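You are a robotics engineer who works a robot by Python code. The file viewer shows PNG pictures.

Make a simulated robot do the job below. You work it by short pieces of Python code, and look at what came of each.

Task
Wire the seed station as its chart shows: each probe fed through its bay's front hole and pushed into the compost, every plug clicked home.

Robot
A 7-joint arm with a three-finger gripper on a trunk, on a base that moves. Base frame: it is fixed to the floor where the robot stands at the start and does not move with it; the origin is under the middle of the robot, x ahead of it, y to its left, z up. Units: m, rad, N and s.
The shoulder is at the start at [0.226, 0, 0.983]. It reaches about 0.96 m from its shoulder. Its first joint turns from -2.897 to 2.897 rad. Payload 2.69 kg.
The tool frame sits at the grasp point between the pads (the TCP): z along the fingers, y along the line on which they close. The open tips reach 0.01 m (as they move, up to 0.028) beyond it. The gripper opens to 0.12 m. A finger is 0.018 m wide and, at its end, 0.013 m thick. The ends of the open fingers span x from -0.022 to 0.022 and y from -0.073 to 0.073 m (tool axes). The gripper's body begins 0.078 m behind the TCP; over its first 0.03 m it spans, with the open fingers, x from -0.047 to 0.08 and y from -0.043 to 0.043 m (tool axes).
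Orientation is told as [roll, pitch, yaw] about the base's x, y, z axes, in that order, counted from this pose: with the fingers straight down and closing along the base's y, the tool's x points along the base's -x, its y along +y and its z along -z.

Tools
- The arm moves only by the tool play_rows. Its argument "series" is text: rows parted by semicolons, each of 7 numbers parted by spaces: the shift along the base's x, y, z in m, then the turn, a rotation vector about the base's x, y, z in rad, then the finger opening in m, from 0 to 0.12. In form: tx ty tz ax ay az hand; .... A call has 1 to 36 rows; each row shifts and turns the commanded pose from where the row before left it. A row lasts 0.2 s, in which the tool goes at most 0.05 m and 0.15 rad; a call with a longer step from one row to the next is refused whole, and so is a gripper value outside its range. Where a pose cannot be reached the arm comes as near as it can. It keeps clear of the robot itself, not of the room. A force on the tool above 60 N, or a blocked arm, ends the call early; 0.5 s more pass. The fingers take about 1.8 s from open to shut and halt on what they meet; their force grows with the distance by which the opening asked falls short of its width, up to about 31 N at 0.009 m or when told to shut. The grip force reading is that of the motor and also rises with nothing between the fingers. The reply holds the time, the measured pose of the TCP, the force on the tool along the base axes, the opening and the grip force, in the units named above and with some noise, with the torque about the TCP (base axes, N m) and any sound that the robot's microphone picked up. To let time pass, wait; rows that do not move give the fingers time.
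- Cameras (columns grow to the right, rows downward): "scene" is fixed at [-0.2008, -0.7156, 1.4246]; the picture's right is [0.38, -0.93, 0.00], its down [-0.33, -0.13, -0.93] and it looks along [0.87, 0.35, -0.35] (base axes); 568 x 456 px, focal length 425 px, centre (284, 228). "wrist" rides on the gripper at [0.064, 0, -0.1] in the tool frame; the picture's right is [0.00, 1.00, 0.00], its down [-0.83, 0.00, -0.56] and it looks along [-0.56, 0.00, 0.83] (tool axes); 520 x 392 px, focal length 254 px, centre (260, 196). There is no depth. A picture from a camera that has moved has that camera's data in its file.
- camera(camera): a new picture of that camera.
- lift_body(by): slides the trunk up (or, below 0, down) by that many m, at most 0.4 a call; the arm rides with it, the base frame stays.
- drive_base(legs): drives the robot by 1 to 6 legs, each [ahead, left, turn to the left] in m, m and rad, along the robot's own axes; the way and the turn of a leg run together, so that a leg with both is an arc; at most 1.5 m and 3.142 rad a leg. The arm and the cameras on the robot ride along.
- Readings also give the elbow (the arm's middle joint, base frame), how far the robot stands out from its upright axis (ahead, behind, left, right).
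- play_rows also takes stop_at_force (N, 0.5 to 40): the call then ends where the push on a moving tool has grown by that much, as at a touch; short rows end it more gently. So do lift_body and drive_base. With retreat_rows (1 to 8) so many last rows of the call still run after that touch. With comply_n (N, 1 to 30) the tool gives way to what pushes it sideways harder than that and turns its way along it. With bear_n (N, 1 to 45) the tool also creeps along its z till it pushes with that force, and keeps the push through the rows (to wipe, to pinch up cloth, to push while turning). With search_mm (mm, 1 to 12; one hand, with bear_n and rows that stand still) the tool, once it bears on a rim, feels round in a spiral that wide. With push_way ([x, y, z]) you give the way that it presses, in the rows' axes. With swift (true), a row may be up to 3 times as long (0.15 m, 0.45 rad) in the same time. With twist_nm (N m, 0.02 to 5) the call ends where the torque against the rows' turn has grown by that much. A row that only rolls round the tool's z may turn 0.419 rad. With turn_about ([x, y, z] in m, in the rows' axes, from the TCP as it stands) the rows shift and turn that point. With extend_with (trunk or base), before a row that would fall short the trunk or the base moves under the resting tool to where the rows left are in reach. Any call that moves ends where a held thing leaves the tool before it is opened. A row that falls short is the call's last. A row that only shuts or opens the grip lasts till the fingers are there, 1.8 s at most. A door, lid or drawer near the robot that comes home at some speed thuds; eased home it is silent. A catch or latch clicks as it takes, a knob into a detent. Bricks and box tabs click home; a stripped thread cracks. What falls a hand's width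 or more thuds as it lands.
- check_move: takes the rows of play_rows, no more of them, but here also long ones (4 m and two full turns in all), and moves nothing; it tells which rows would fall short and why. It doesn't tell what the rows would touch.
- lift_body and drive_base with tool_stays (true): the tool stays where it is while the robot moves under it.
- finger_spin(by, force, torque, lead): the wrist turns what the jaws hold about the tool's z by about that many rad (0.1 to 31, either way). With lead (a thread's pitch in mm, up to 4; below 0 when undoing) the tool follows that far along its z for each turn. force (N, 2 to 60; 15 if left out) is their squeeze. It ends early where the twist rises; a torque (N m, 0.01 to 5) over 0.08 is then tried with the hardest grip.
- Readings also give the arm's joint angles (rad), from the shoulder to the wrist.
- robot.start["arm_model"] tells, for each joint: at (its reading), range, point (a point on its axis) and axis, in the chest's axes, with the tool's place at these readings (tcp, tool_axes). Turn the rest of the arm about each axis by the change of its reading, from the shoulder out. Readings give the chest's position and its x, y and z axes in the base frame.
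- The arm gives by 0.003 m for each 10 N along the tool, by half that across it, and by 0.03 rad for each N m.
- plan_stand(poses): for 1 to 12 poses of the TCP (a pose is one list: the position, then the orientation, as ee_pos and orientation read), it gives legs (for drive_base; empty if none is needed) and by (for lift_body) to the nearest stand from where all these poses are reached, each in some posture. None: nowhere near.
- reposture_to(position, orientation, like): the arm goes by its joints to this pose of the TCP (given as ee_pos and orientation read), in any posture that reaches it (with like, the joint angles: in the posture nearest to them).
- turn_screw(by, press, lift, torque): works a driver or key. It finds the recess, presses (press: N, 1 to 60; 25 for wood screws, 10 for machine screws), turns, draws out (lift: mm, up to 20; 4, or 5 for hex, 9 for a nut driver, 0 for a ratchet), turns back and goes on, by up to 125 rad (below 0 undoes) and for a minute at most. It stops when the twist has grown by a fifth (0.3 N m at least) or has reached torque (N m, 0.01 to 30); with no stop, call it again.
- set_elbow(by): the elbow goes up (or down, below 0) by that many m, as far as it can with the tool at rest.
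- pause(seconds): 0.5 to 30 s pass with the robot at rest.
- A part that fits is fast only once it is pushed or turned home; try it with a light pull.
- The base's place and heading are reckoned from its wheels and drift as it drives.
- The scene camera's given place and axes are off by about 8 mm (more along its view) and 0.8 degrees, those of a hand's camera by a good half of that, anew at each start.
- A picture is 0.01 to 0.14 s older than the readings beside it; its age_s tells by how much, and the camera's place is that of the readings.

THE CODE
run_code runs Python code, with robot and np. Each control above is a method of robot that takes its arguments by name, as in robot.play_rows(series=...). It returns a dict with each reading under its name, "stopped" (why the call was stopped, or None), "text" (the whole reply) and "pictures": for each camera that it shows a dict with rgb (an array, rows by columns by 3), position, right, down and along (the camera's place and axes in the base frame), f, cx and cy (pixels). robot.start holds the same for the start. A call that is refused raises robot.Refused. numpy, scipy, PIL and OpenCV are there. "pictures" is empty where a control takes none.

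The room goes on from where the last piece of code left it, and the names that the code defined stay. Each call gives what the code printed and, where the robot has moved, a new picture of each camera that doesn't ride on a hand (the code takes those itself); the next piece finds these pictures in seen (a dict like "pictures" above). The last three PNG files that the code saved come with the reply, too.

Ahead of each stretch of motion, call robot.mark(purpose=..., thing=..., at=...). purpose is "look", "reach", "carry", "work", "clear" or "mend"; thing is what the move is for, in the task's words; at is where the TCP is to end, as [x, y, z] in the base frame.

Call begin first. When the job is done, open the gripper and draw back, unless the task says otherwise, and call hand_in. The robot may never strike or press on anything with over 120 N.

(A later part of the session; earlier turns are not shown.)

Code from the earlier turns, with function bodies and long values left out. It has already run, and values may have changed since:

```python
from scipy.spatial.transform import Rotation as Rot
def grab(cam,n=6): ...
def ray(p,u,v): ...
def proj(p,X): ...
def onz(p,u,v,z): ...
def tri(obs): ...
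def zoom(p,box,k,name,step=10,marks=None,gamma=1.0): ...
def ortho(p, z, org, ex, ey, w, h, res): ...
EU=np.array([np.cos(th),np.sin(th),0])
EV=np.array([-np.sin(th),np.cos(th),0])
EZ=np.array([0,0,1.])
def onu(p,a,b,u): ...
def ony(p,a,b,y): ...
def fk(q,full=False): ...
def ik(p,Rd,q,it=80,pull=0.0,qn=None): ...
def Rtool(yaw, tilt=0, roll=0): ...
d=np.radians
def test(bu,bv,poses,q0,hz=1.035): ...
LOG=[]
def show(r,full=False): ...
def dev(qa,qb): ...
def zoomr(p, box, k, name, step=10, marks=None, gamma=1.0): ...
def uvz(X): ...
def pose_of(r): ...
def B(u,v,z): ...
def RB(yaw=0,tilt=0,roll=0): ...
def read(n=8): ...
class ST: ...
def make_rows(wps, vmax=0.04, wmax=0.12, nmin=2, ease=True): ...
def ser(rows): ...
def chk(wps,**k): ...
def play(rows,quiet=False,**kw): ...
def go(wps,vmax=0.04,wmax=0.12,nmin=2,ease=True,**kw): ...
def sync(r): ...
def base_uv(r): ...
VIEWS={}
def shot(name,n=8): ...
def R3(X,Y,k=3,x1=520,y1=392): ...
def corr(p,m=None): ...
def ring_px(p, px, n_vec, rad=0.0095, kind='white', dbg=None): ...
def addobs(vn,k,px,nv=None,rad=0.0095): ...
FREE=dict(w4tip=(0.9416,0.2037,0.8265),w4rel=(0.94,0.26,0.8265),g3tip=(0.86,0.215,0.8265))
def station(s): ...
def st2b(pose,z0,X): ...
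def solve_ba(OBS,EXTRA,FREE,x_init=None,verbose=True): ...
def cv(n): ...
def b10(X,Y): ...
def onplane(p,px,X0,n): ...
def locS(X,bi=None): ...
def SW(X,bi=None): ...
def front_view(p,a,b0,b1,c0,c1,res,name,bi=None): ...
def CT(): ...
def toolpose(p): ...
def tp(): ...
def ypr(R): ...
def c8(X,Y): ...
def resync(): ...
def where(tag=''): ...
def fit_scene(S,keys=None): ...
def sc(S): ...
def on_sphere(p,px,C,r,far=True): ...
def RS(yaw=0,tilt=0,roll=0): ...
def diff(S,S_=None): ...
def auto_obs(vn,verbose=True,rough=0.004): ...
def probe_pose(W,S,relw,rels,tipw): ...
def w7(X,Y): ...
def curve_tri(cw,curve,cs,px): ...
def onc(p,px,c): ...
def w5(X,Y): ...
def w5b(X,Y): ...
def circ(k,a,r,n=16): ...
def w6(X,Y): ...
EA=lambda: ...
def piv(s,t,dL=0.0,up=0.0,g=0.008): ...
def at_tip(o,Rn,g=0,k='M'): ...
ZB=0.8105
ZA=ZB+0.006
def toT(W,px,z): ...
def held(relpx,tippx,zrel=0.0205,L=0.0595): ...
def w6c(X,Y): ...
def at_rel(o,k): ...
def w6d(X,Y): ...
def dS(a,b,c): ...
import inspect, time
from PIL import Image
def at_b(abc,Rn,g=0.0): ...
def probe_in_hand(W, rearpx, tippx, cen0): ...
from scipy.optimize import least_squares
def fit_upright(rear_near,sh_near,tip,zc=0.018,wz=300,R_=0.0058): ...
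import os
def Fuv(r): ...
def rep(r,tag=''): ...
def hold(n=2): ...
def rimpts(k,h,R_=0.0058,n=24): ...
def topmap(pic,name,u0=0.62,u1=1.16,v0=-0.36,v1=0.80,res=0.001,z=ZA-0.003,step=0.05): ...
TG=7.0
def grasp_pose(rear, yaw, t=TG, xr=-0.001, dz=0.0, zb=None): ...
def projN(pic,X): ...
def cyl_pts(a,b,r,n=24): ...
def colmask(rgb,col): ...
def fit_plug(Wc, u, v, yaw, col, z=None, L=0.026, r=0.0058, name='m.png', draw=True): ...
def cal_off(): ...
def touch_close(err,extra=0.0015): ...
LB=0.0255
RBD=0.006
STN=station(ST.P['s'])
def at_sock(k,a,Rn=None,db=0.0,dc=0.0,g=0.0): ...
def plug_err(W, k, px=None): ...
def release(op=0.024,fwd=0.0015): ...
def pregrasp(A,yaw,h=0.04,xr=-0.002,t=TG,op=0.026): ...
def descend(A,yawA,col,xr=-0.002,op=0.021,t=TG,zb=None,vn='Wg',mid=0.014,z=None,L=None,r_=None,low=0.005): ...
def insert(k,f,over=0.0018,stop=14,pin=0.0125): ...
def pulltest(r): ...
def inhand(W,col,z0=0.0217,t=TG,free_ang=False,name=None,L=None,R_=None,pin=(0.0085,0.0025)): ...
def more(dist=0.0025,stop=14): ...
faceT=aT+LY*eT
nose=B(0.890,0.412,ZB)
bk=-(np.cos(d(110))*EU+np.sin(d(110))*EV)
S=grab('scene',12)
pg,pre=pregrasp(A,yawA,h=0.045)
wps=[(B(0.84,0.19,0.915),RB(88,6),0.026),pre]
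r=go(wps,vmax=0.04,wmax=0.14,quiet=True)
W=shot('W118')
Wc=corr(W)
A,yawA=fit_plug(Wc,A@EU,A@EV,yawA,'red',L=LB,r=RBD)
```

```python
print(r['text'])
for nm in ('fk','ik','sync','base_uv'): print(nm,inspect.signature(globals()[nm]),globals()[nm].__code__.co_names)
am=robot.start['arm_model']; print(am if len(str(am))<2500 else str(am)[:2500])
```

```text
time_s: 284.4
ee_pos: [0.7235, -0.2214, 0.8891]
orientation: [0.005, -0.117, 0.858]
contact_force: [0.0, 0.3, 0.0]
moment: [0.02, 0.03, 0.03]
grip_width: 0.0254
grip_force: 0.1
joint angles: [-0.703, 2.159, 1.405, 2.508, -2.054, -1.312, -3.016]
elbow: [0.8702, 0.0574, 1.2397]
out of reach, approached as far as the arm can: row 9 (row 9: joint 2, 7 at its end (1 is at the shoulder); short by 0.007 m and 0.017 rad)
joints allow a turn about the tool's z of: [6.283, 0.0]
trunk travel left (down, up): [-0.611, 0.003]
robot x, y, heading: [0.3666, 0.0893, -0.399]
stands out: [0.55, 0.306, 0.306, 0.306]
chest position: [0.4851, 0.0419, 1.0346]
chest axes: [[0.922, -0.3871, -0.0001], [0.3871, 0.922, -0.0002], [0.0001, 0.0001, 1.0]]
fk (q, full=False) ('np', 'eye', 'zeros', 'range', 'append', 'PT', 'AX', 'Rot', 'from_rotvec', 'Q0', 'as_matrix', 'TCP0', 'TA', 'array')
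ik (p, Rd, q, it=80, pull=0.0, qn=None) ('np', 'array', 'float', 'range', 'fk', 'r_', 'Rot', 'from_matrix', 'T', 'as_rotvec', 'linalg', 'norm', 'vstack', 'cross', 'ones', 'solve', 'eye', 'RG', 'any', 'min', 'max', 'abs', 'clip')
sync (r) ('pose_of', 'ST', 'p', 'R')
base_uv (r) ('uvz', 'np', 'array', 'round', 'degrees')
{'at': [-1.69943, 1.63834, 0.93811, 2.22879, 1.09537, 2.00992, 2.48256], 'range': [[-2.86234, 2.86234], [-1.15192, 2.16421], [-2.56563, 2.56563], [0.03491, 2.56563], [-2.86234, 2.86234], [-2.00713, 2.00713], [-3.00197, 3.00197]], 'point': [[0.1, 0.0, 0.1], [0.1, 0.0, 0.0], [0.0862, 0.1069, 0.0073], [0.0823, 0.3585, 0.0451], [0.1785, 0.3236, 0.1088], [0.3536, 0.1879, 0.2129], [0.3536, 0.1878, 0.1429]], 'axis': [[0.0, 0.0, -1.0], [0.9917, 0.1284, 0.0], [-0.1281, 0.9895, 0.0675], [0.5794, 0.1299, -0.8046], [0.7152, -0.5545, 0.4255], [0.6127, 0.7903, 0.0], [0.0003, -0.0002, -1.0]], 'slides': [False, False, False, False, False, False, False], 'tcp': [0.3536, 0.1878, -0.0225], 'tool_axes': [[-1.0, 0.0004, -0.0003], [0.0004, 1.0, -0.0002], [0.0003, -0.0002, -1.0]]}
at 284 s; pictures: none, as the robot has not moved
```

```python
RGa=np.array(am['range']); 
def chest_of(ub,vb,hd=0.0,dz=0.0):
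    ex=np.cos(d(hd))*EU+np.sin(d(hd))*EV; ey=np.cross(EZ,ex)
    return B(ub,vb,1.0340+dz)+0.1275*ex,np.stack([ex,ey,EZ],1)
def solve(p,Rw,ch,q0,marg=0.06):
    pc=ch[1].T@(p-ch[0]); Rc=ch[1].T@Rw
    def f(q):
        o=fk(q); return np.r_[(o[0]-pc)*1000,Rot.from_matrix(Rc.T@o[1]).as_rotvec()*200,(q-q0)*0.05]
    lo=RGa[:,0]+marg; hi=RGa[:,1]-marg; lo[3]=0.3; hi[5]=-0.3; hi[1]=min(hi[1],2.1)
    o=least_squares(f,np.clip(q0,lo+1e-3,hi-1e-3),bounds=(lo,hi),max_nfev=60)
    return o.x,np.linalg.norm(o.fun[:6])
qn=np.array(r['joint angles']); ch=chest_of(0.303,0.225)
o=fk(qn); print(uvz(ch[0]+ch[1]@o[0]))
fT=np.array([-0.0272,0,0.025])
PO={}
for nm,(u_,v_,y_) in dict(R1a=(0.7427,0.067,73.4),R1b=(0.709,0.078,73),R2a=(0.872,-0.10,88),R2b=(0.836,-0.10,85),R3a=(0.968,-0.118,-15),R3b=(0.955,-0.152,-10),g3=(0.905,0.377,120),g4=(1.0,0.25,-125)).items():
    a,b,_=grasp_pose(B(u_,v_,ZA),y_); PO[nm]=(a,b)
for k in ('sO','sM','h4','h2','h1','sC','p2','p4'):
    PO[k]=(SW(STN[k]+[0.003,0,0])-RS(0,TG)@fT,RS(0,TG))
seeds=[np.array([-0.7,1.8,1.45,2.0,-1.7,-1.6,-1.9]),np.array([-0.3,1.75,1.5,1.2,-1.65,-1.6,-0.3])]
t0=time.time()
for ub,vb,hd in ((0.303,0.225,0),(0.25,0.225,0),(0.25,0.12,0),(0.20,0.12,0),(0.20,0.05,0),(0.22,0.0,0),(0.303,0.0,0),(0.303,-0.08,0),(0.25,0.05,0)):
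    ch=chest_of(ub,vb,hd); bad=[]
    for nm,(p,Rw) in PO.items():
        e_=min(solve(p,Rw,ch,s)[1] for s in seeds)
        if e_>1: bad.append('%s:%.0f'%(nm,e_))
    print(ub,vb,hd,bad)
print(time.time()-t0)
```

```text
[0.7523 0.0754 0.8886]
0.303 0.225 0 ['R1a:30', 'R1b:43', 'R2a:25', 'R2b:33']
0.25 0.225 0 ['R1a:11', 'R1b:20', 'R2a:5', 'R2b:13']
0.25 0.12 0 ['R1a:13', 'R1b:36', 'R2a:2', 'R2b:9', 'sC:7']
0.2 0.12 0 ['R1b:5', 'h1:12', 'sC:34', 'p2:3']
0.2 0.05 0 ['R1b:11', 'h2:21', 'h1:35', 'sC:61', 'p2:24']
0.22 0.0 0 ['R1b:21', 'h2:28', 'h1:43', 'sC:71', 'p2:30', 'p4:3']
0.303 0.0 0 ['R1a:54', 'R1b:74', 'R2b:6', 'h1:1', 'sC:31']
0.303 -0.08 0 ['R1a:36', 'R1b:50', 'h2:18', 'h1:37', 'sC:69', 'p2:21']
0.25 0.05 0 ['R1a:22', 'R1b:44', 'h1:9', 'sC:35']
91.67303347587585
at 284 s; pictures: none, as the robot has not moved
```

```python
for ub,vb,hd in ((0.20,0.18,0),(0.20,0.225,0),(0.19,0.20,0),(0.185,0.17,0),(0.21,0.26,0)):
    ch=chest_of(ub,vb,hd); bad=[]
    for nm,(p,Rw) in PO.items():
        s=seeds[0] if nm[0] in 'Rg' and nm not in ('R3a','R3b','g4') else seeds[1]
        q_,e_=solve(p,Rw,ch,s,marg=0.03)
        if e_>0.5: bad.append('%s:%.0f'%(nm,e_))
    print(ub,vb,hd,bad)
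```

```text
0.2 0.18 0 ['sC:15']
0.2 0.225 0 ['sC:1']
0.19 0.2 0 ['sC:14']
0.185 0.17 0 ['h1:7', 'sC:26']
0.21 0.26 0 ['R1b:8']
at 284 s; pictures: none, as the robot has not moved
```

```python
print({k:(np.round(v,4) if not isinstance(v,dict) else v) for k,v in ST.P.items()}); print(FREE)
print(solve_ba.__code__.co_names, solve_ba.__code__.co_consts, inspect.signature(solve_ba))
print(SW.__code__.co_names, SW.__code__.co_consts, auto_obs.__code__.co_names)
print(ST.p, r['ee_pos'])
robot.mark(purpose='reach',thing='red lead plug, for the MELON socket',at=[float(x) for x in pg])
r=robot.drive_base(legs=[[-0.10,0,0]],tool_stays=True); LOG.append(r)
print(r['text']); sync(r); print(base_uv(r))
ST.base=3
```

```text
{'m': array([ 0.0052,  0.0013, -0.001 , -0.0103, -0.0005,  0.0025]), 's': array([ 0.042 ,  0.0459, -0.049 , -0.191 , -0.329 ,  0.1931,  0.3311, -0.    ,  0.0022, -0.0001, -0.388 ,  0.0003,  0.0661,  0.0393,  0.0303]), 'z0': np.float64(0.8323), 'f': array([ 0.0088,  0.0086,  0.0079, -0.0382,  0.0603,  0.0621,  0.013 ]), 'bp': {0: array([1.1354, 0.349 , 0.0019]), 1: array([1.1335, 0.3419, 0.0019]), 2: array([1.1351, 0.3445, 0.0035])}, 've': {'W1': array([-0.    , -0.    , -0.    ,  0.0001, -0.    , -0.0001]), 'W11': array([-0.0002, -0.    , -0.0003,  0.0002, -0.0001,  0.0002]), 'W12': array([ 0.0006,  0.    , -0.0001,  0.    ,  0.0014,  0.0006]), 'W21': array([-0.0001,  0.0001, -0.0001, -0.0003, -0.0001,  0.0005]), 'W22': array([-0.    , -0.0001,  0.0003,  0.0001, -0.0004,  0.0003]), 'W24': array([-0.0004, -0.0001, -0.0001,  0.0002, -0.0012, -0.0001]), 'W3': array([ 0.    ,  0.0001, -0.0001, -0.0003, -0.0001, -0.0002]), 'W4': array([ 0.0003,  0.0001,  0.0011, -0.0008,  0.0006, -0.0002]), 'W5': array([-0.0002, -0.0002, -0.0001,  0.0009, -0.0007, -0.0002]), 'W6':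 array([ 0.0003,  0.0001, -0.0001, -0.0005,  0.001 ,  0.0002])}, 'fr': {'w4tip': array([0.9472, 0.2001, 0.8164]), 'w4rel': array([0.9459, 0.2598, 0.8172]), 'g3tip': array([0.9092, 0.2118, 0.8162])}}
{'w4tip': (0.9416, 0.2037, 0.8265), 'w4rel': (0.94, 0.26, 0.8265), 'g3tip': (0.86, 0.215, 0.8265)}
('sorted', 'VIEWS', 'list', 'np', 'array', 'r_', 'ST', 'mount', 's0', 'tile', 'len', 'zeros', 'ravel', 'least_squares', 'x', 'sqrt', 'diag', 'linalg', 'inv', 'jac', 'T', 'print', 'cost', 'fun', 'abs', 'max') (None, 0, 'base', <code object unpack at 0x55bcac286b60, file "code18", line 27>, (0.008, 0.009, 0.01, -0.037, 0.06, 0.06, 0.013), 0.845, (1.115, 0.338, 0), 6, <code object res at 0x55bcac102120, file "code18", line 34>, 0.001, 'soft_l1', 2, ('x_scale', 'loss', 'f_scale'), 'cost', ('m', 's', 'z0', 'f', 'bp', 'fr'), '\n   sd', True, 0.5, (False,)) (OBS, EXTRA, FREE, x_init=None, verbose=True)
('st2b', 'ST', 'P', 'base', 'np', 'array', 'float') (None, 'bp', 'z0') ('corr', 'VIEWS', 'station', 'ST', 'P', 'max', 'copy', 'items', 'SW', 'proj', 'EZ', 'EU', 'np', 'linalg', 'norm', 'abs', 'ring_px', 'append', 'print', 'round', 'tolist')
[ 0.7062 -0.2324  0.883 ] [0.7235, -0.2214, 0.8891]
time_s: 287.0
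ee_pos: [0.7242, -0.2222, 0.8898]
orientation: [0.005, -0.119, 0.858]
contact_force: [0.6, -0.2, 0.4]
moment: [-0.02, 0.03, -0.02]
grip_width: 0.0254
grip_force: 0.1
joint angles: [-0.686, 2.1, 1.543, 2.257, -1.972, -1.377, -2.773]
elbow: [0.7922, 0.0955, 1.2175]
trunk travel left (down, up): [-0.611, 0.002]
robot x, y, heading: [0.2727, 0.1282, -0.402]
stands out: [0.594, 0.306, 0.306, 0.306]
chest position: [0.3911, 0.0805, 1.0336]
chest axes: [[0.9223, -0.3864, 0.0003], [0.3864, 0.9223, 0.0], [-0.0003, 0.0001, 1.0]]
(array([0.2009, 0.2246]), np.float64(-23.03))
at 287 s; pictures: scene
```

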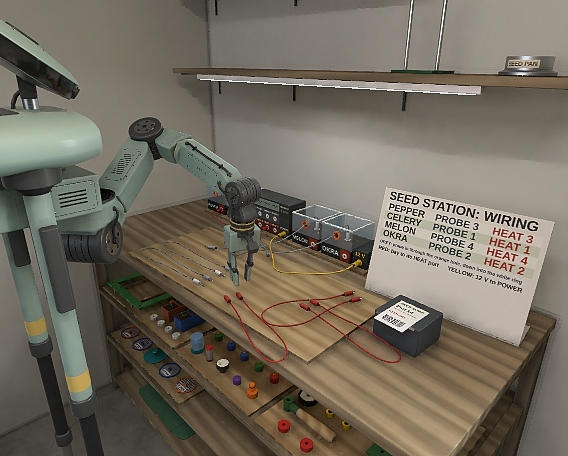

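```python
ST.P['bp'][3]=ST.P['bp'][2].copy()
A_old=A.copy()
W=shot('W119'); Wc=corr(W)
A,yawA=fit_plug(Wc,A@EU,A@EV,yawA,'red',L=LB,r=RBD,draw=False)
print('drift',uvz(A-A_old)*1000)
ST.P['bp'][3][:2]+=uvz(A-A_old)[:2]
pg,Rn,_=grasp_pose(A,yawA,xr=-0.002)
t_=chk([(pg+0.014*EZ,Rn,0.02),(pg,Rn,0.02)])['text']
if 'every' in t_:
    err=descend(A,yawA,'red',op=0.02,vn='W120')
```

```text
rear u 0.7433 v 0.0677 yaw 73.3 fill 0.82
drift [0.5479 0.5563 0.    ]
every row is in reach
near t 288.1 uvz [0.74   0.0637 0.8416] Fuvz [-0.26  0.11  0.6 ] M [0.08, 0.03, -0.1] w 0.0201 cmd-err [-2.1  0.4 -1.4] []
rear u 0.7416 v 0.0678 yaw 73.2 fill 0.54
remaining uvz mm [ 1.  -0.3 -3.4] yaw diff -0.3
at 288 s; pictures: scene, m.png
```

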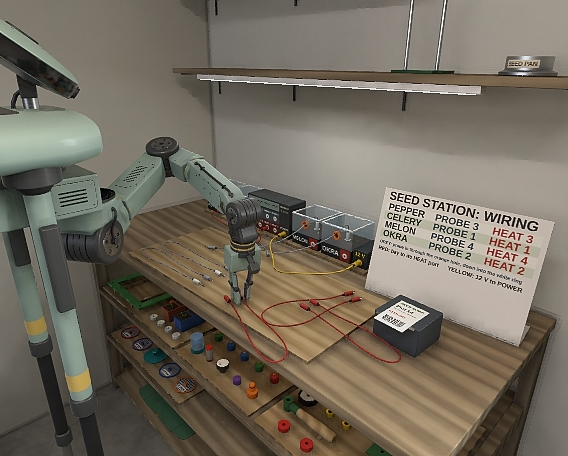

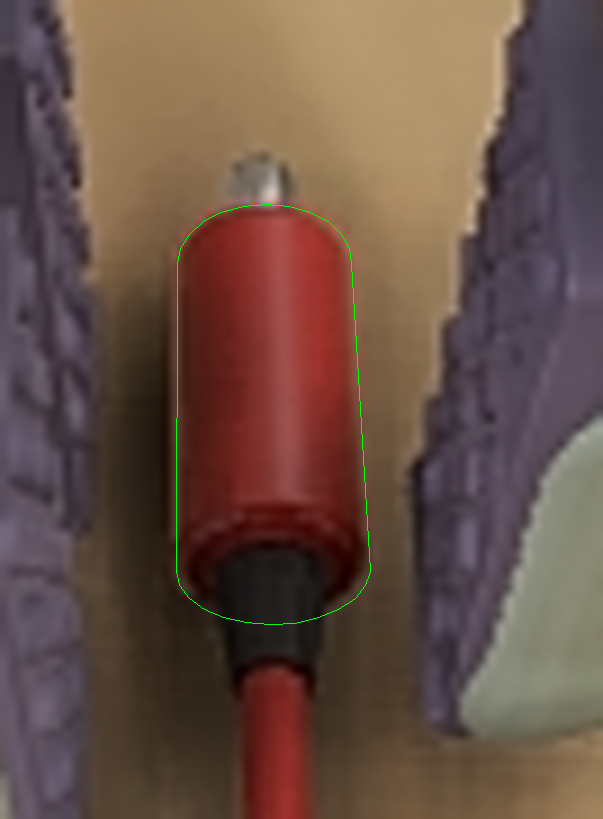

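```python
def grasped(col='red',vn='Wh',z0=None,t=TG,name='w1.png',**k):
    global faceT
    W=shot(vn); pT,RT=toolpose(W)
    zz=0.0219 if z0 is None else z0
    aT,eT=inhand(W,col,z0=zz,t=t,name=name,**k)
    faceT=aT+k.get('L',LB)*eT; faceT[1]=0.0001; faceT[0]+=0.0002
    print('faceT',faceT,'z0 by pose',(pT[2]-ZA)/np.cos(d(t)))
    return W
r=touch_close(err)
grasped(vn='W121')
if abs(r['grip_width']-0.012)<0.001:
    robot.mark(purpose='carry',thing='red plug, to the MELON socket',at=[float(x) for x in at_sock('sM',0)[0]])
    pre=at_sock('sM',-0.019,dc=0.022)
    wps=[(ST.p+0.03*EZ+0.008*EU+0.004*EV,RB(66,TG),0.0),(B(0.88,0.11,0.915),RB(32,TG),0.0),(B(1.03,0.148,0.91),RS(3,TG),0.0),pre]
    if 'every' in chk(wps)['text']:
        r=go(wps,vmax=0.04,wmax=0.13,quiet=True); rep(r,'pre')
        W=shot('W122'); Wc=corr(W)
        zoomr(W,(0,0,520,392),2,'w.png',step=40,marks=[proj(Wc,SW(STN[k])) for k in ('sO','sM','pw','h4')])
        S=grab('scene',8); zoom(S,(190,180,400,370),5,'s.png')
```

```text
touch t 289.2 uvz [0.7409 0.0647 0.839 ] Fuvz [ 0.52 -0.21  0.5 ] M [0.02, 0.04, -0.01] w 0.0201 cmd-err [0. 0. 0.] ['stopped in row 2: the force on the tool chang']
close t 290.2 uvz [0.7409 0.0647 0.839 ] Fuvz [ 0.35 -0.23  0.  ] M [0.0, -0.03, -0.01] w 0.0119 cmd-err [0. 0. 0.] []
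in hand: xr -2.5 y -0.0 ang 7.0
faceT [-0.0276  0.0001  0.0253] z0 by pose 0.022862992648358508
every row is in reach
pre t 293.5 uvz [1.0867 0.153  0.879 ] Fuvz [-0.15 -0.17 -0.1 ] M [0.03, 0.0, 0.01] w 0.0119 cmd-err [-0.1 -0.8  0.7] []
w.png px = 520 - X/2, py = 392 - Y/2
at 293 s; pictures: scene, w1.png, w.png, s.png
```

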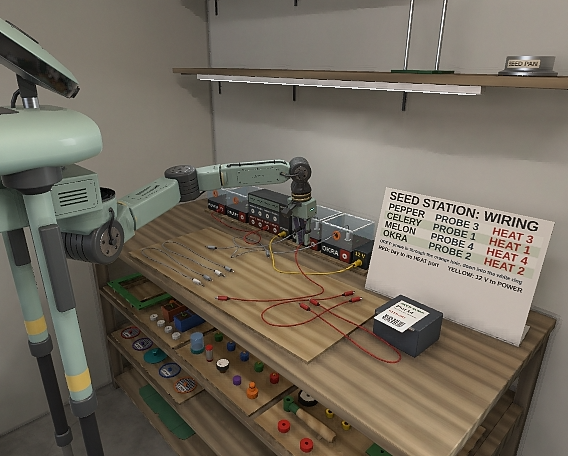

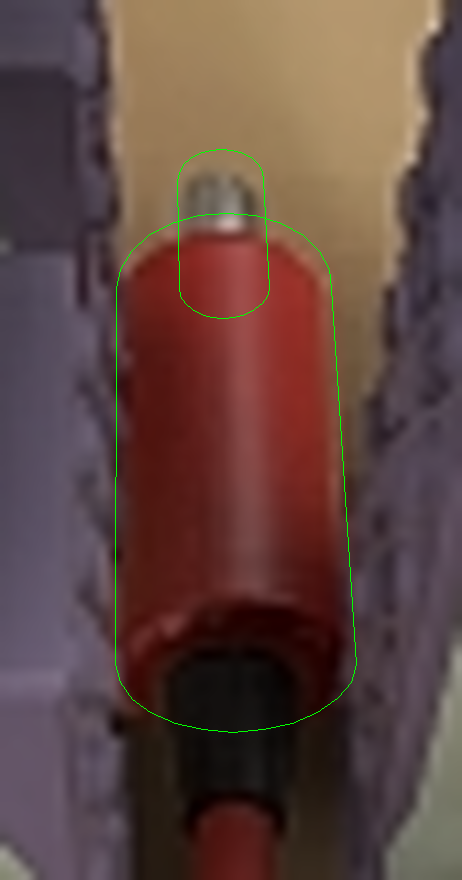

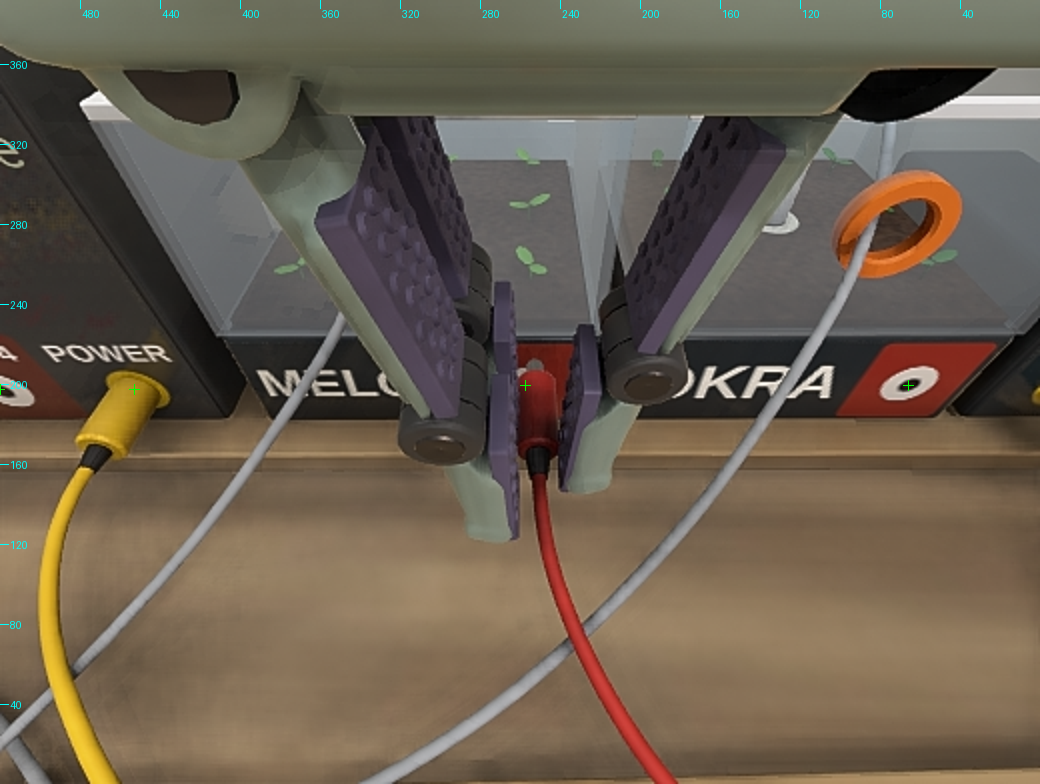

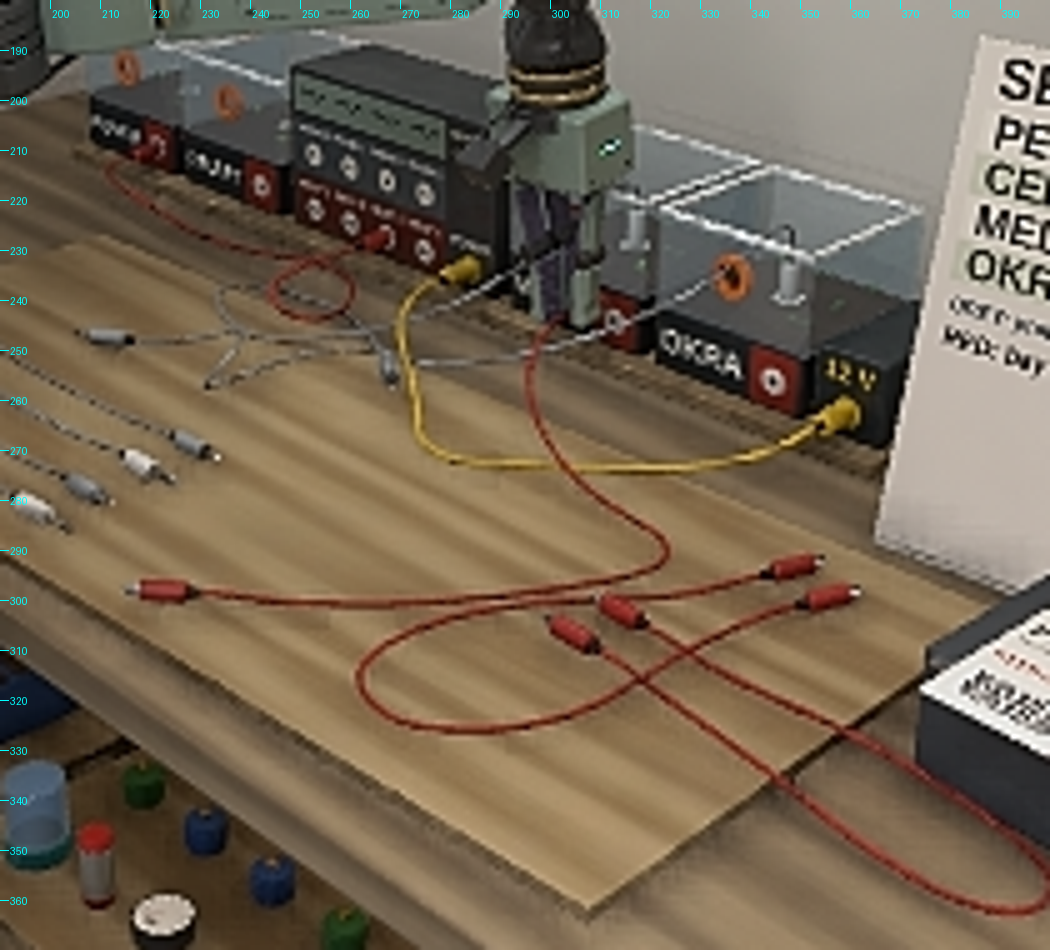

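```python
pT,RT=toolpose(W); f=plug_err(W,'sM')
r=go([(ST.p+dS(-0.0175-f[0],-f[1],-f[2]),ST.R,0.0)],vmax=0.012,stop_at_force=4,quiet=True); rep(r,'low')
W=shot('W123'); Wc=corr(W)
zoomr(W,(225,160,280,245),11,'w1.png',step=5,marks=[proj(Wc,SW(STN['sM']))])
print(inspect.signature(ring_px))
print(auto_obs('W123'))
print(proj(Wc,SW(STN['sM'])),proj(Wc,SW(STN['sO'])))
zoomr(W,(20,190,80,250),10,'w2.png',step=5,marks=[proj(Wc,SW(STN['sO']))])
```

```text
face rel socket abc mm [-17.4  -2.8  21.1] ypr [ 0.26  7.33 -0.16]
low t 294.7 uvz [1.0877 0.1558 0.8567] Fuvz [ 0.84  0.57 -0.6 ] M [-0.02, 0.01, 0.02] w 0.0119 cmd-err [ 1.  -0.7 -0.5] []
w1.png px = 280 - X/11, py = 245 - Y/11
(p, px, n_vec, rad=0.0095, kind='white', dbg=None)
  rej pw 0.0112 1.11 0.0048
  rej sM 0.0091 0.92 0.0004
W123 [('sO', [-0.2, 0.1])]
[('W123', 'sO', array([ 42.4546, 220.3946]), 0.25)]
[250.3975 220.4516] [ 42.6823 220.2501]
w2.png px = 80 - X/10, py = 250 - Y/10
at 295 s; pictures: scene, w1.png, w2.png
```

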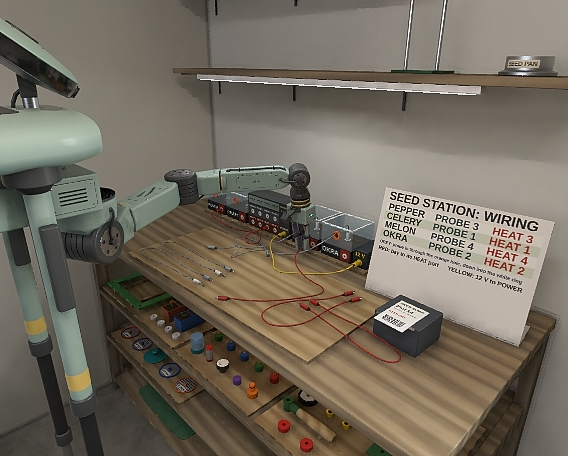

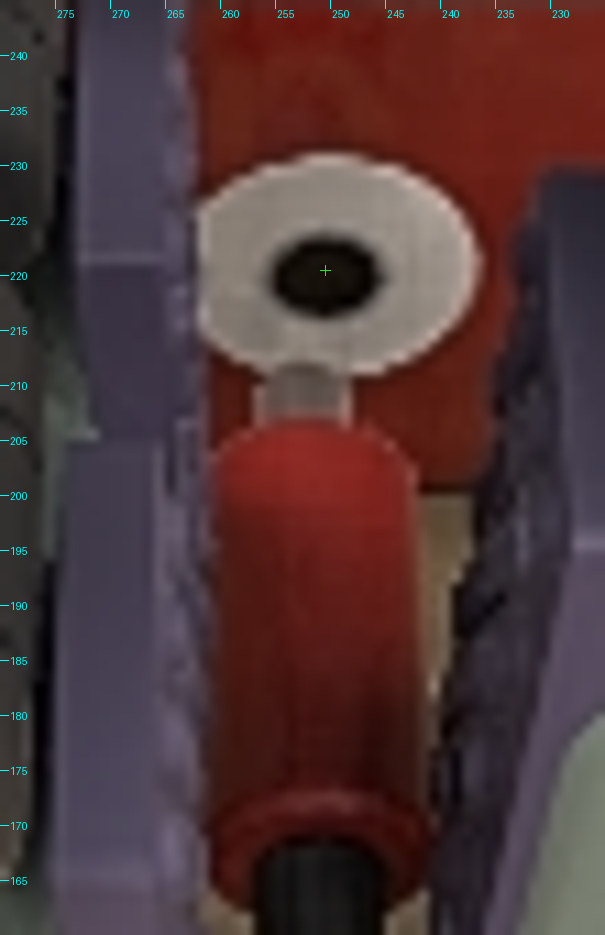

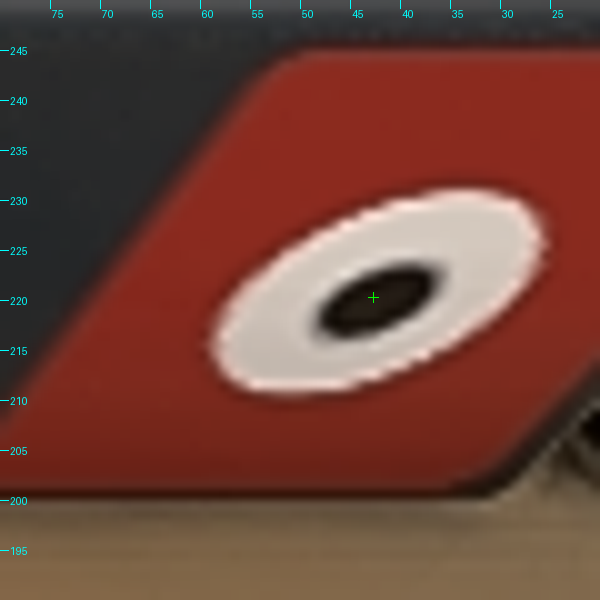

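```python
def finish(k,px,vn,over=0.0015,pin=0.0125):
    f=plug_err(VIEWS[list(VIEWS)[-1]],k,px)
    r=insert(k,f,over=over,pin=pin,stop=15)
    if 'snap' not in r['text'] and r['stopped'] is None and Fuv(r)[0]>-12 and plug_err(grab('wrist',1),k)[0]>-0.0055: r=more(0.002)
    W=shot(vn); Wc=corr(W)
    zoomr(W,(225,160,280,235),10,'w1.png',step=5,marks=[proj(Wc,SW(STN[k]))])
    plug_err(W,k)
    ok='snap' in r['text']
    if ok: r=pulltest(r)
    return ok
faceT[1]=0.0005
ok=finish('sM',(250.3,220.7),'W124')
S=grab('scene',12); Sc=sc(S)
topmap(Sc,'m.png',u0=0.60,u1=1.16,v0=-0.45,v1=0.45,res=0.0007)
```

```text
face rel socket abc mm [-18.1   1.9   0.8] ypr [ 0.37  7.36 -0.13]
push t 296.8 uvz [1.1036 0.155  0.8568] Fuvz [-8.38  2.85  1.8 ] M [0.08, 0.1, 0.1] w 0.0116 cmd-err [-2.8  0.3  0.4] ['heard: snap']
w1.png px = 280 - X/10, py = 235 - Y/10
face rel socket abc mm [-3.   0.2  0.8] ypr [ 0.74  6.68 -0.03]
pull t 297.9 uvz [1.1032 0.1551 0.8563] Fuvz [5.12 1.36 1.3 ] M [-0.01, -0.16, 0.05] w 0.0116 cmd-err [ 2.1  0.4 -0.1] []
moved out mm 0.4
m.png u = 1.160 - Y*0.0007, v = 0.450 - X*0.0007
at 298 s; pictures: scene, w1.png, m.png
```

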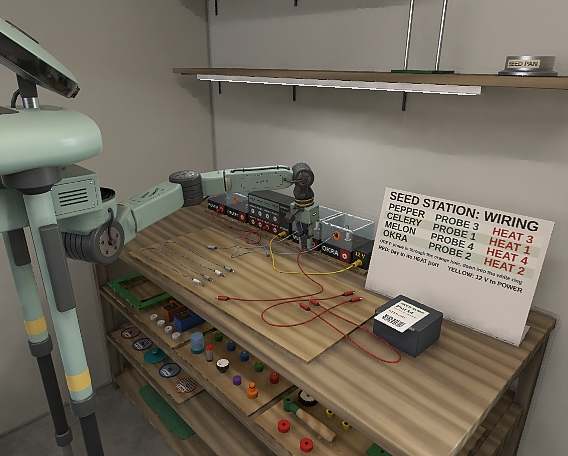

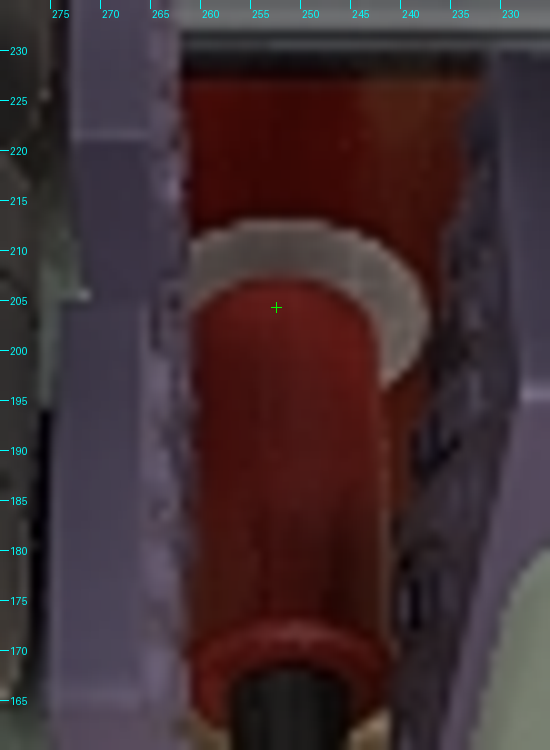

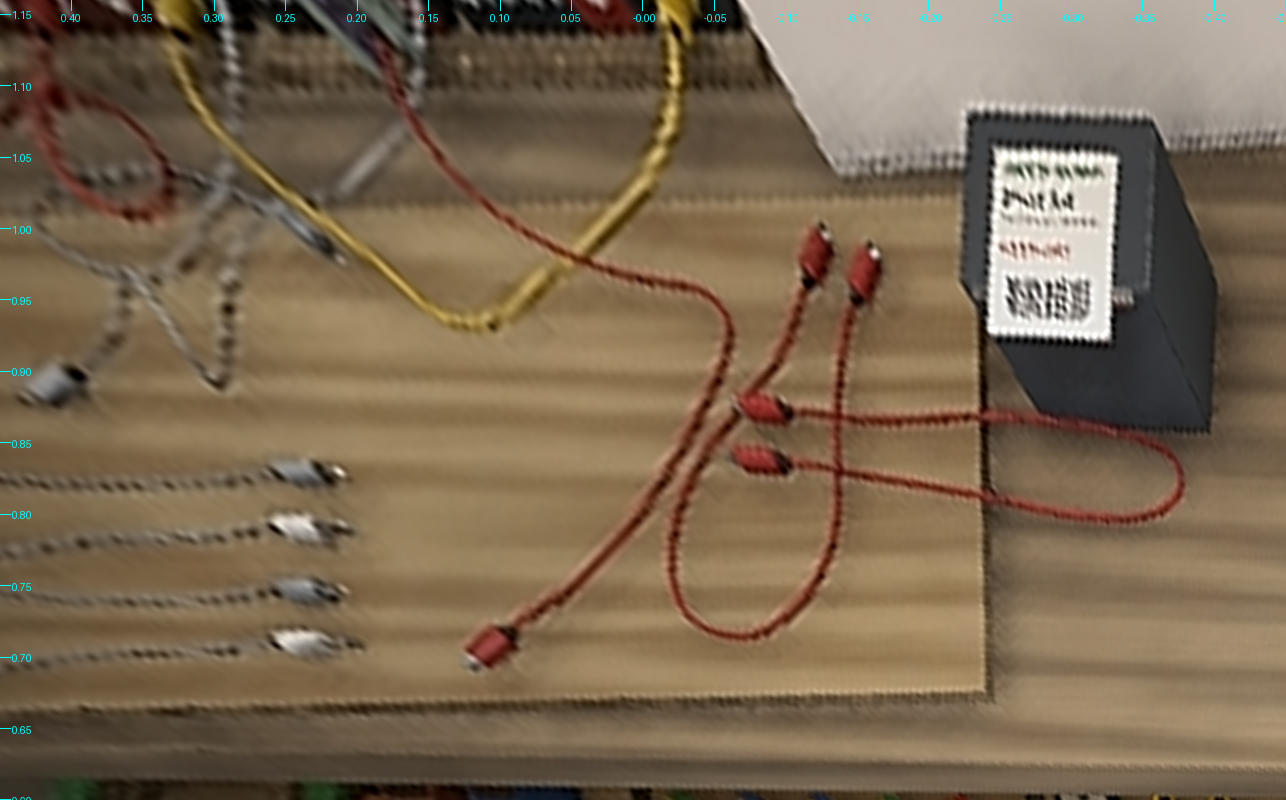

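```python
W=shot('W125',n=16)
ims=[]
for n in ('W78','W85','W124','W125'):
    zoomr(VIEWS[n],(235,165,268,220),12,'t.png',step=5,gamma=0.7); ims.append(np.array(Image.open('t.png').convert('RGB')))
os.remove('t.png'); Image.fromarray(np.hstack(ims)).save('w1.png')
```

```text
t.png px = 268 - X/12, py = 220 - Y/12
t.png px = 268 - X/12, py = 220 - Y/12
t.png px = 268 - X/12, py = 220 - Y/12
t.png px = 268 - X/12, py = 220 - Y/12
at 298 s; pictures: w1.png
```

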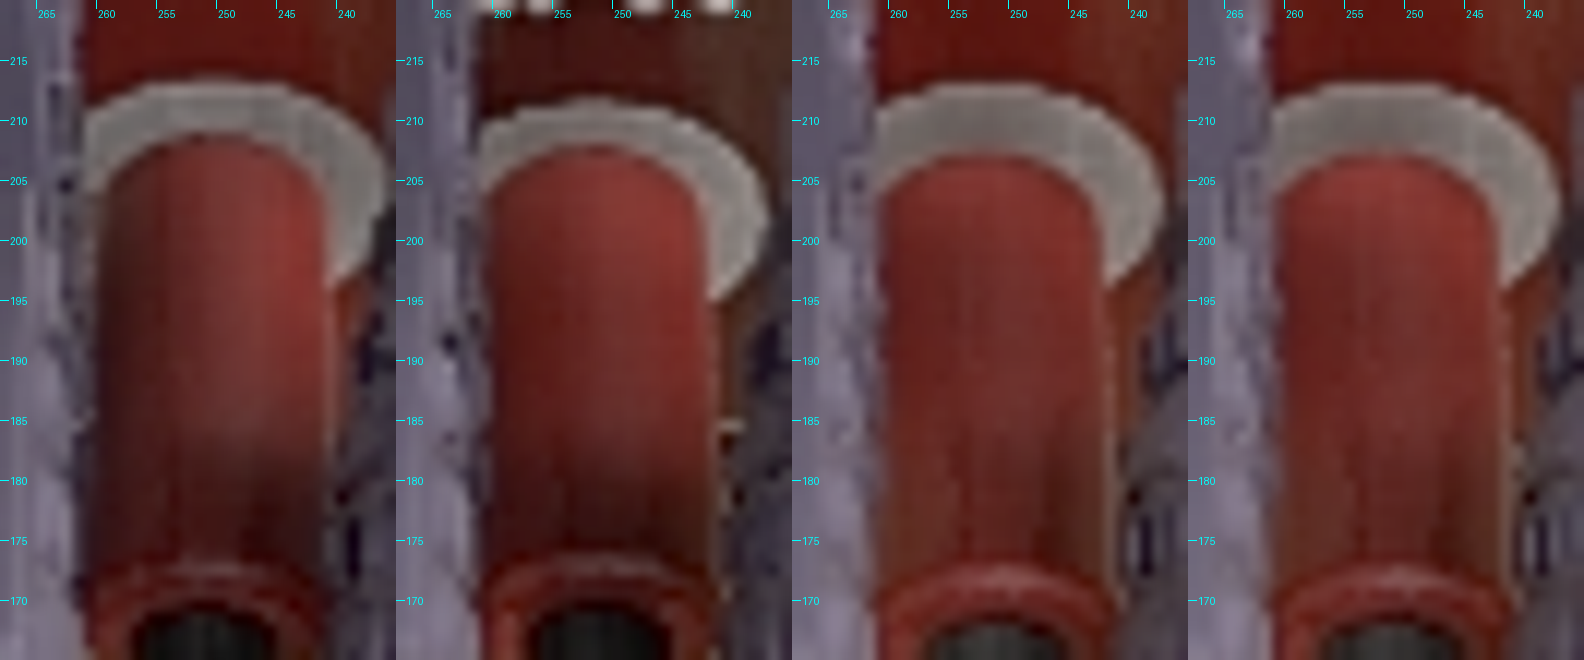

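```python
r=go([(ST.p+dS(0.0075,0.0005,0),ST.R,0.0)],vmax=0.003,stop_at_force=22,quiet=True); rep(r,'press')
W=shot('W126',n=12)
ims=[]
for n in ('W125','W126'):
    zoomr(VIEWS[n],(235,165,268,220),12,'t.png',step=5,gamma=0.7); ims.append(np.array(Image.open('t.png').convert('RGB')))
os.remove('t.png'); Image.fromarray(np.hstack(ims)).save('w1.png')
```

```text
press t 298.9 uvz [1.1066 0.1542 0.857 ] Fuvz [-10.74   3.81   2.1 ] M [0.18, 0.19, 0.08] w 0.0116 cmd-err [-2.  -1.   0.6] []
t.png px = 268 - X/12, py = 220 - Y/12
t.png px = 268 - X/12, py = 220 - Y/12
at 299 s; pictures: scene, w1.png
```

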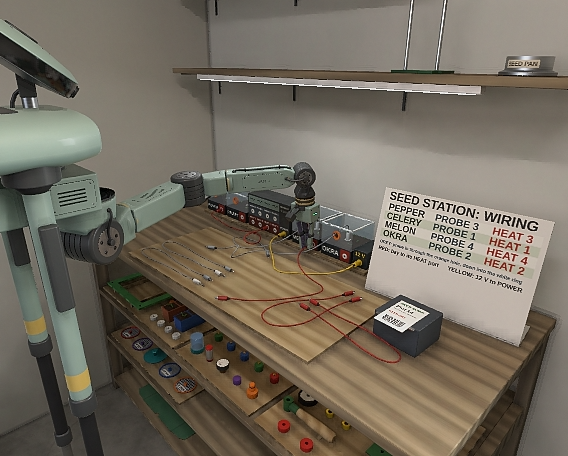

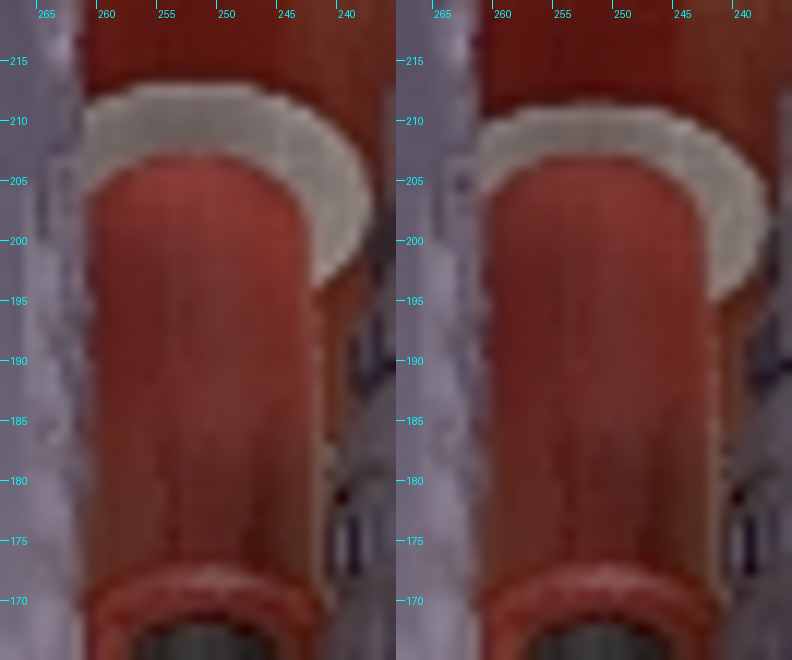

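```python
def release(op=0.024,fwd=0.0015):
    robot.mark(purpose='clear',thing='plug',at=[float(x) for x in ST.p+0.04*EZ])
    r=go([(ST.p+fwd*EA(),ST.R,op)],nmin=3,quiet=True); rep(r,'open'); return r
release(fwd=-0.0025)
A=B(0.7145,0.095,ZA); yT=82
pg,pre=pregrasp(A,yT,h=0.04,op=0.044)
robot.mark(purpose='reach',thing='other plug of the MELON red lead',at=[float(x) for x in pg])
wps=[(ST.p+0.035*EZ-0.010*EA(),ST.R,0.026),(B(1.0,0.14,0.925),RB(15,TG),0.03),(B(0.83,0.10,0.915),RB(58,TG),0.04),pre]
t_=chk(wps+[(pg,pre[1],0.04)])['text']
if 'every' in t_:
    r=go(wps,vmax=0.04,wmax=0.14,quiet=True); rep(r,'pre'); print(r['joint angles'],r['text'].split('\n')[9])
    W=shot('W127'); Wc=corr(W)
    zoomr(W,(100,0,420,280),3,'w.png',step=20)
    A,yawA=fit_plug(Wc,A@EU,A@EV,128,'red',L=LB,r=RBD)
```

```text
open t 300.2 uvz [1.1071 0.1536 0.8569] Fuvz [ 0.42  0.29 -0.9 ] M [0.02, 0.0, 0.05] w 0.0244 cmd-err [ 1.  -1.7  0.5] []
would fall short: row 17 (row 17: joint 2, 7 at its end (1 is at the shoulder); short by 0.016 m and 0.017 rad; another posture of the arm reaches the last pose; with extend_with the robot looks for a place from which the rows are in reach)
at 300 s; pictures: scene
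```

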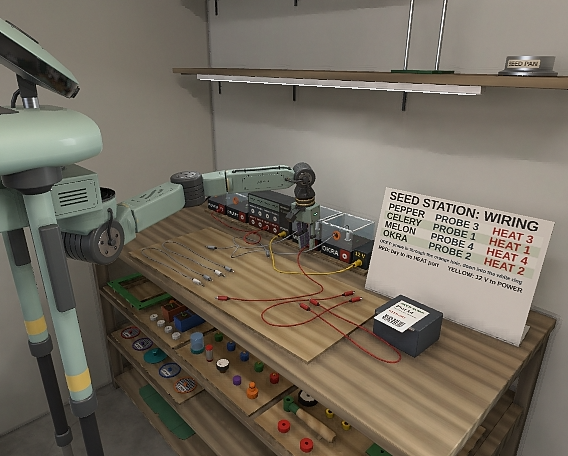

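```python
for yT in (80,78,76,74):
    pg,pre=pregrasp(A,yT,h=0.035,op=0.044)
    wps=[(ST.p+0.035*EZ-0.010*EA(),ST.R,0.026),(B(1.0,0.14,0.925),RB(15,TG),0.03),(B(0.83,0.10,0.91),RB(55,TG),0.04),pre]
    print(yT,end=' '); t_=chk(wps+[(pg,pre[1],0.04)])['text']
    if 'every' in t_: break
```

```text
80 every row is in reach
at 300 s; pictures: scene
```

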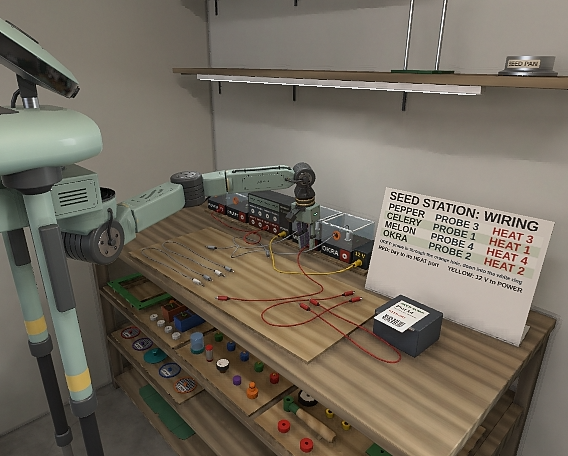

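```python
yT=78
pg,pre=pregrasp(A,yT,h=0.035,op=0.046)
wps=[(ST.p+0.035*EZ-0.010*EA(),ST.R,0.026),(B(1.0,0.14,0.925),RB(15,TG),0.03),(B(0.83,0.10,0.91),RB(55,TG),0.04),pre]
r=go(wps,vmax=0.04,wmax=0.14,quiet=True); rep(r,'pre'); print(r['joint angles'],[l for l in r['text'].split('\n') if 'turn' in l or 'reach' in l])
W=shot('W127'); Wc=corr(W)
zoomr(W,(100,0,420,280),3,'w.png',step=20)
A,yawA=fit_plug(Wc,A@EU,A@EV,128,'red',L=LB,r=RBD)
```

```text
pre t 303.5 uvz [0.7132 0.0835 0.8719] Fuvz [ 0.89 -0.06 -0.3 ] M [-0.01, -0.01, -0.01] w 0.0454 cmd-err [ 0.9 -1.1 -1.1] []
[-0.684, 2.033, 1.518, 2.381, -1.913, -1.401, -3.018] ["joints allow a turn about the tool's z of: [6.109, 0.0]"]
w.png px = 420 - X/3, py = 280 - Y/3
rear u 0.7148 v 0.0951 yaw 131.1 fill 0.83
at 303 s; pictures: scene, w.png, m.png
```

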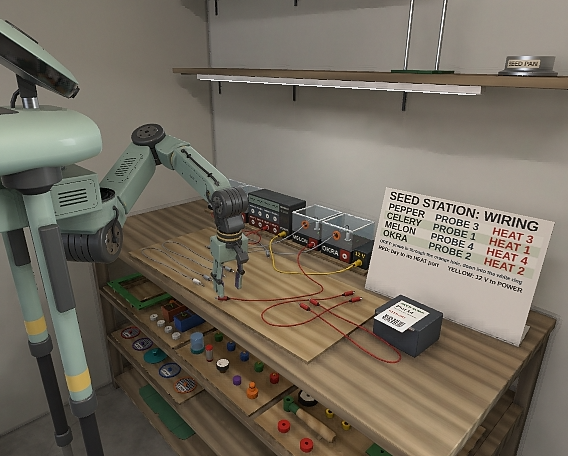

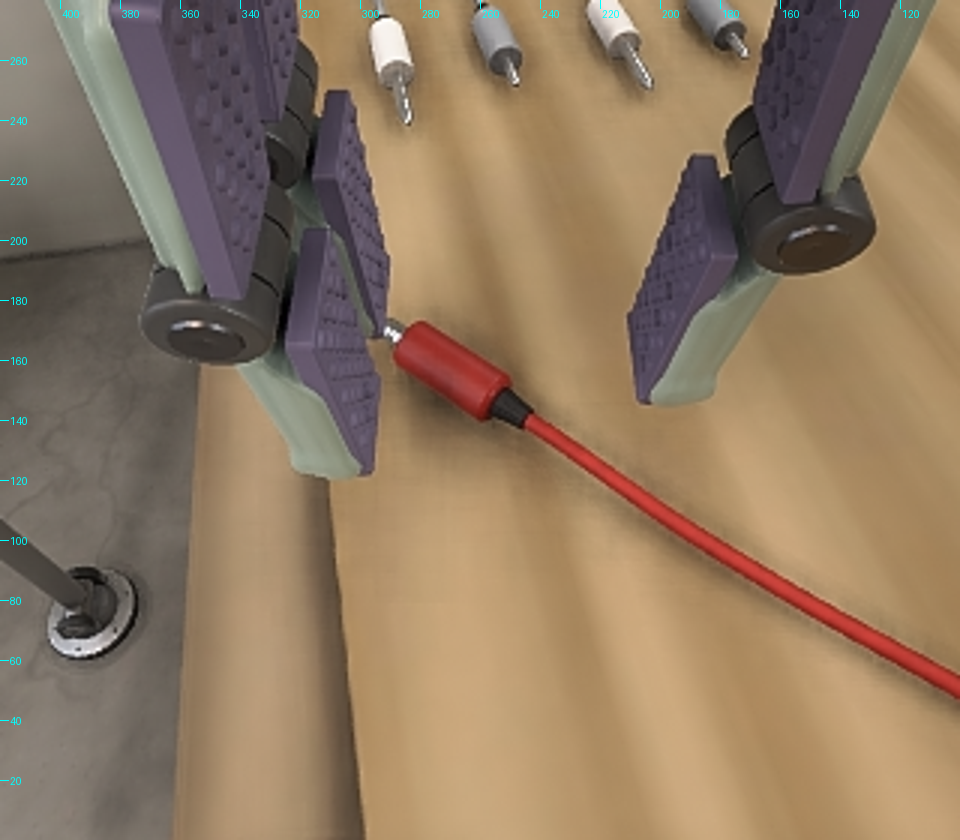

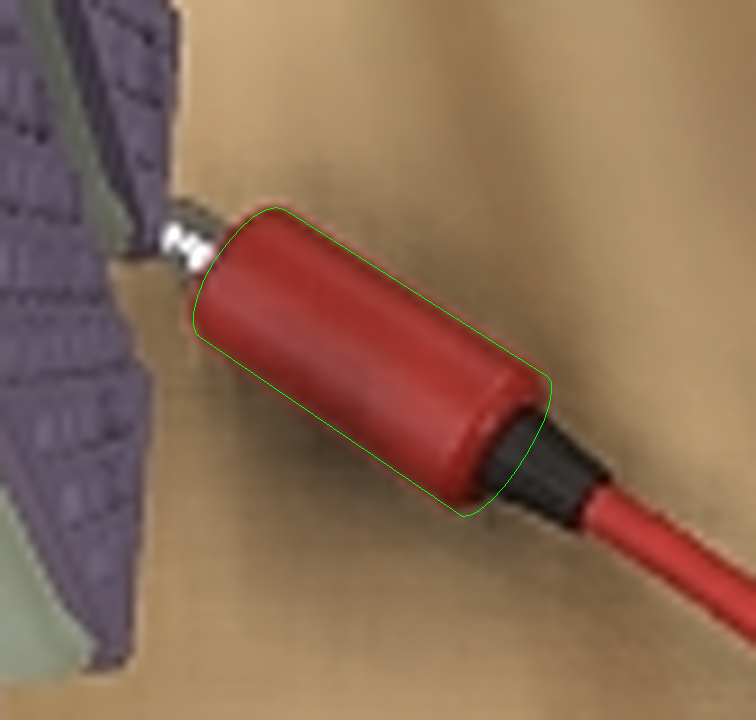

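```python
yT=77
pg,Rn,_=grasp_pose(A,yT,xr=-0.008,dz=0.003)
pg=pg+0.001*Rn[:,1]
pT,RT=toolpose(W); off=pT-ST.p; off[2]=0
print(chk([(pg,Rn,0.052)])['text'])
r=go([(pg+0.012*EZ,Rn,0.053),(pg,Rn,0.053)],vmax=0.015,stop_at_force=4,quiet=True); rep(r,'down')
W=shot('W128'); zoomr(W,(170,100,330,240),5,'w1.png',step=10)
if r['stopped'] is None:
    r=go([(ST.p-0.001*EZ,ST.R,0.017)],nmin=8,quiet=True); rep(r,'align')
    W=shot('W129'); zoomr(W,(170,100,330,240),5,'w2.png',step=10)
where()
```

```text
every row is in reach
every row is in reach
down t 305.3 uvz [0.7128 0.0839 0.8415] Fuvz [-0.25 -0.43  0.1 ] M [0.0, -0.01, 0.03] w 0.0531 cmd-err [ 1.5 -0.7  0.5] []
w1.png px = 330 - X/5, py = 240 - Y/5
align t 308.1 uvz [0.7112 0.0841 0.8422] Fuvz [ 0.46 -0.57  0.8 ] M [0.01, 0.01, -0.01] w 0.0165 cmd-err [-0.2 -0.5  2.2] []
w2.png px = 330 - X/5, py = 240 - Y/5
 true uvz [0.7122 0.0823 0.8417] ypr [77.28  7.26 -0.26] vs cmd mm [ 0.9 -2.3  1.7]
at 308 s; pictures: scene, w1.png, w2.png
```

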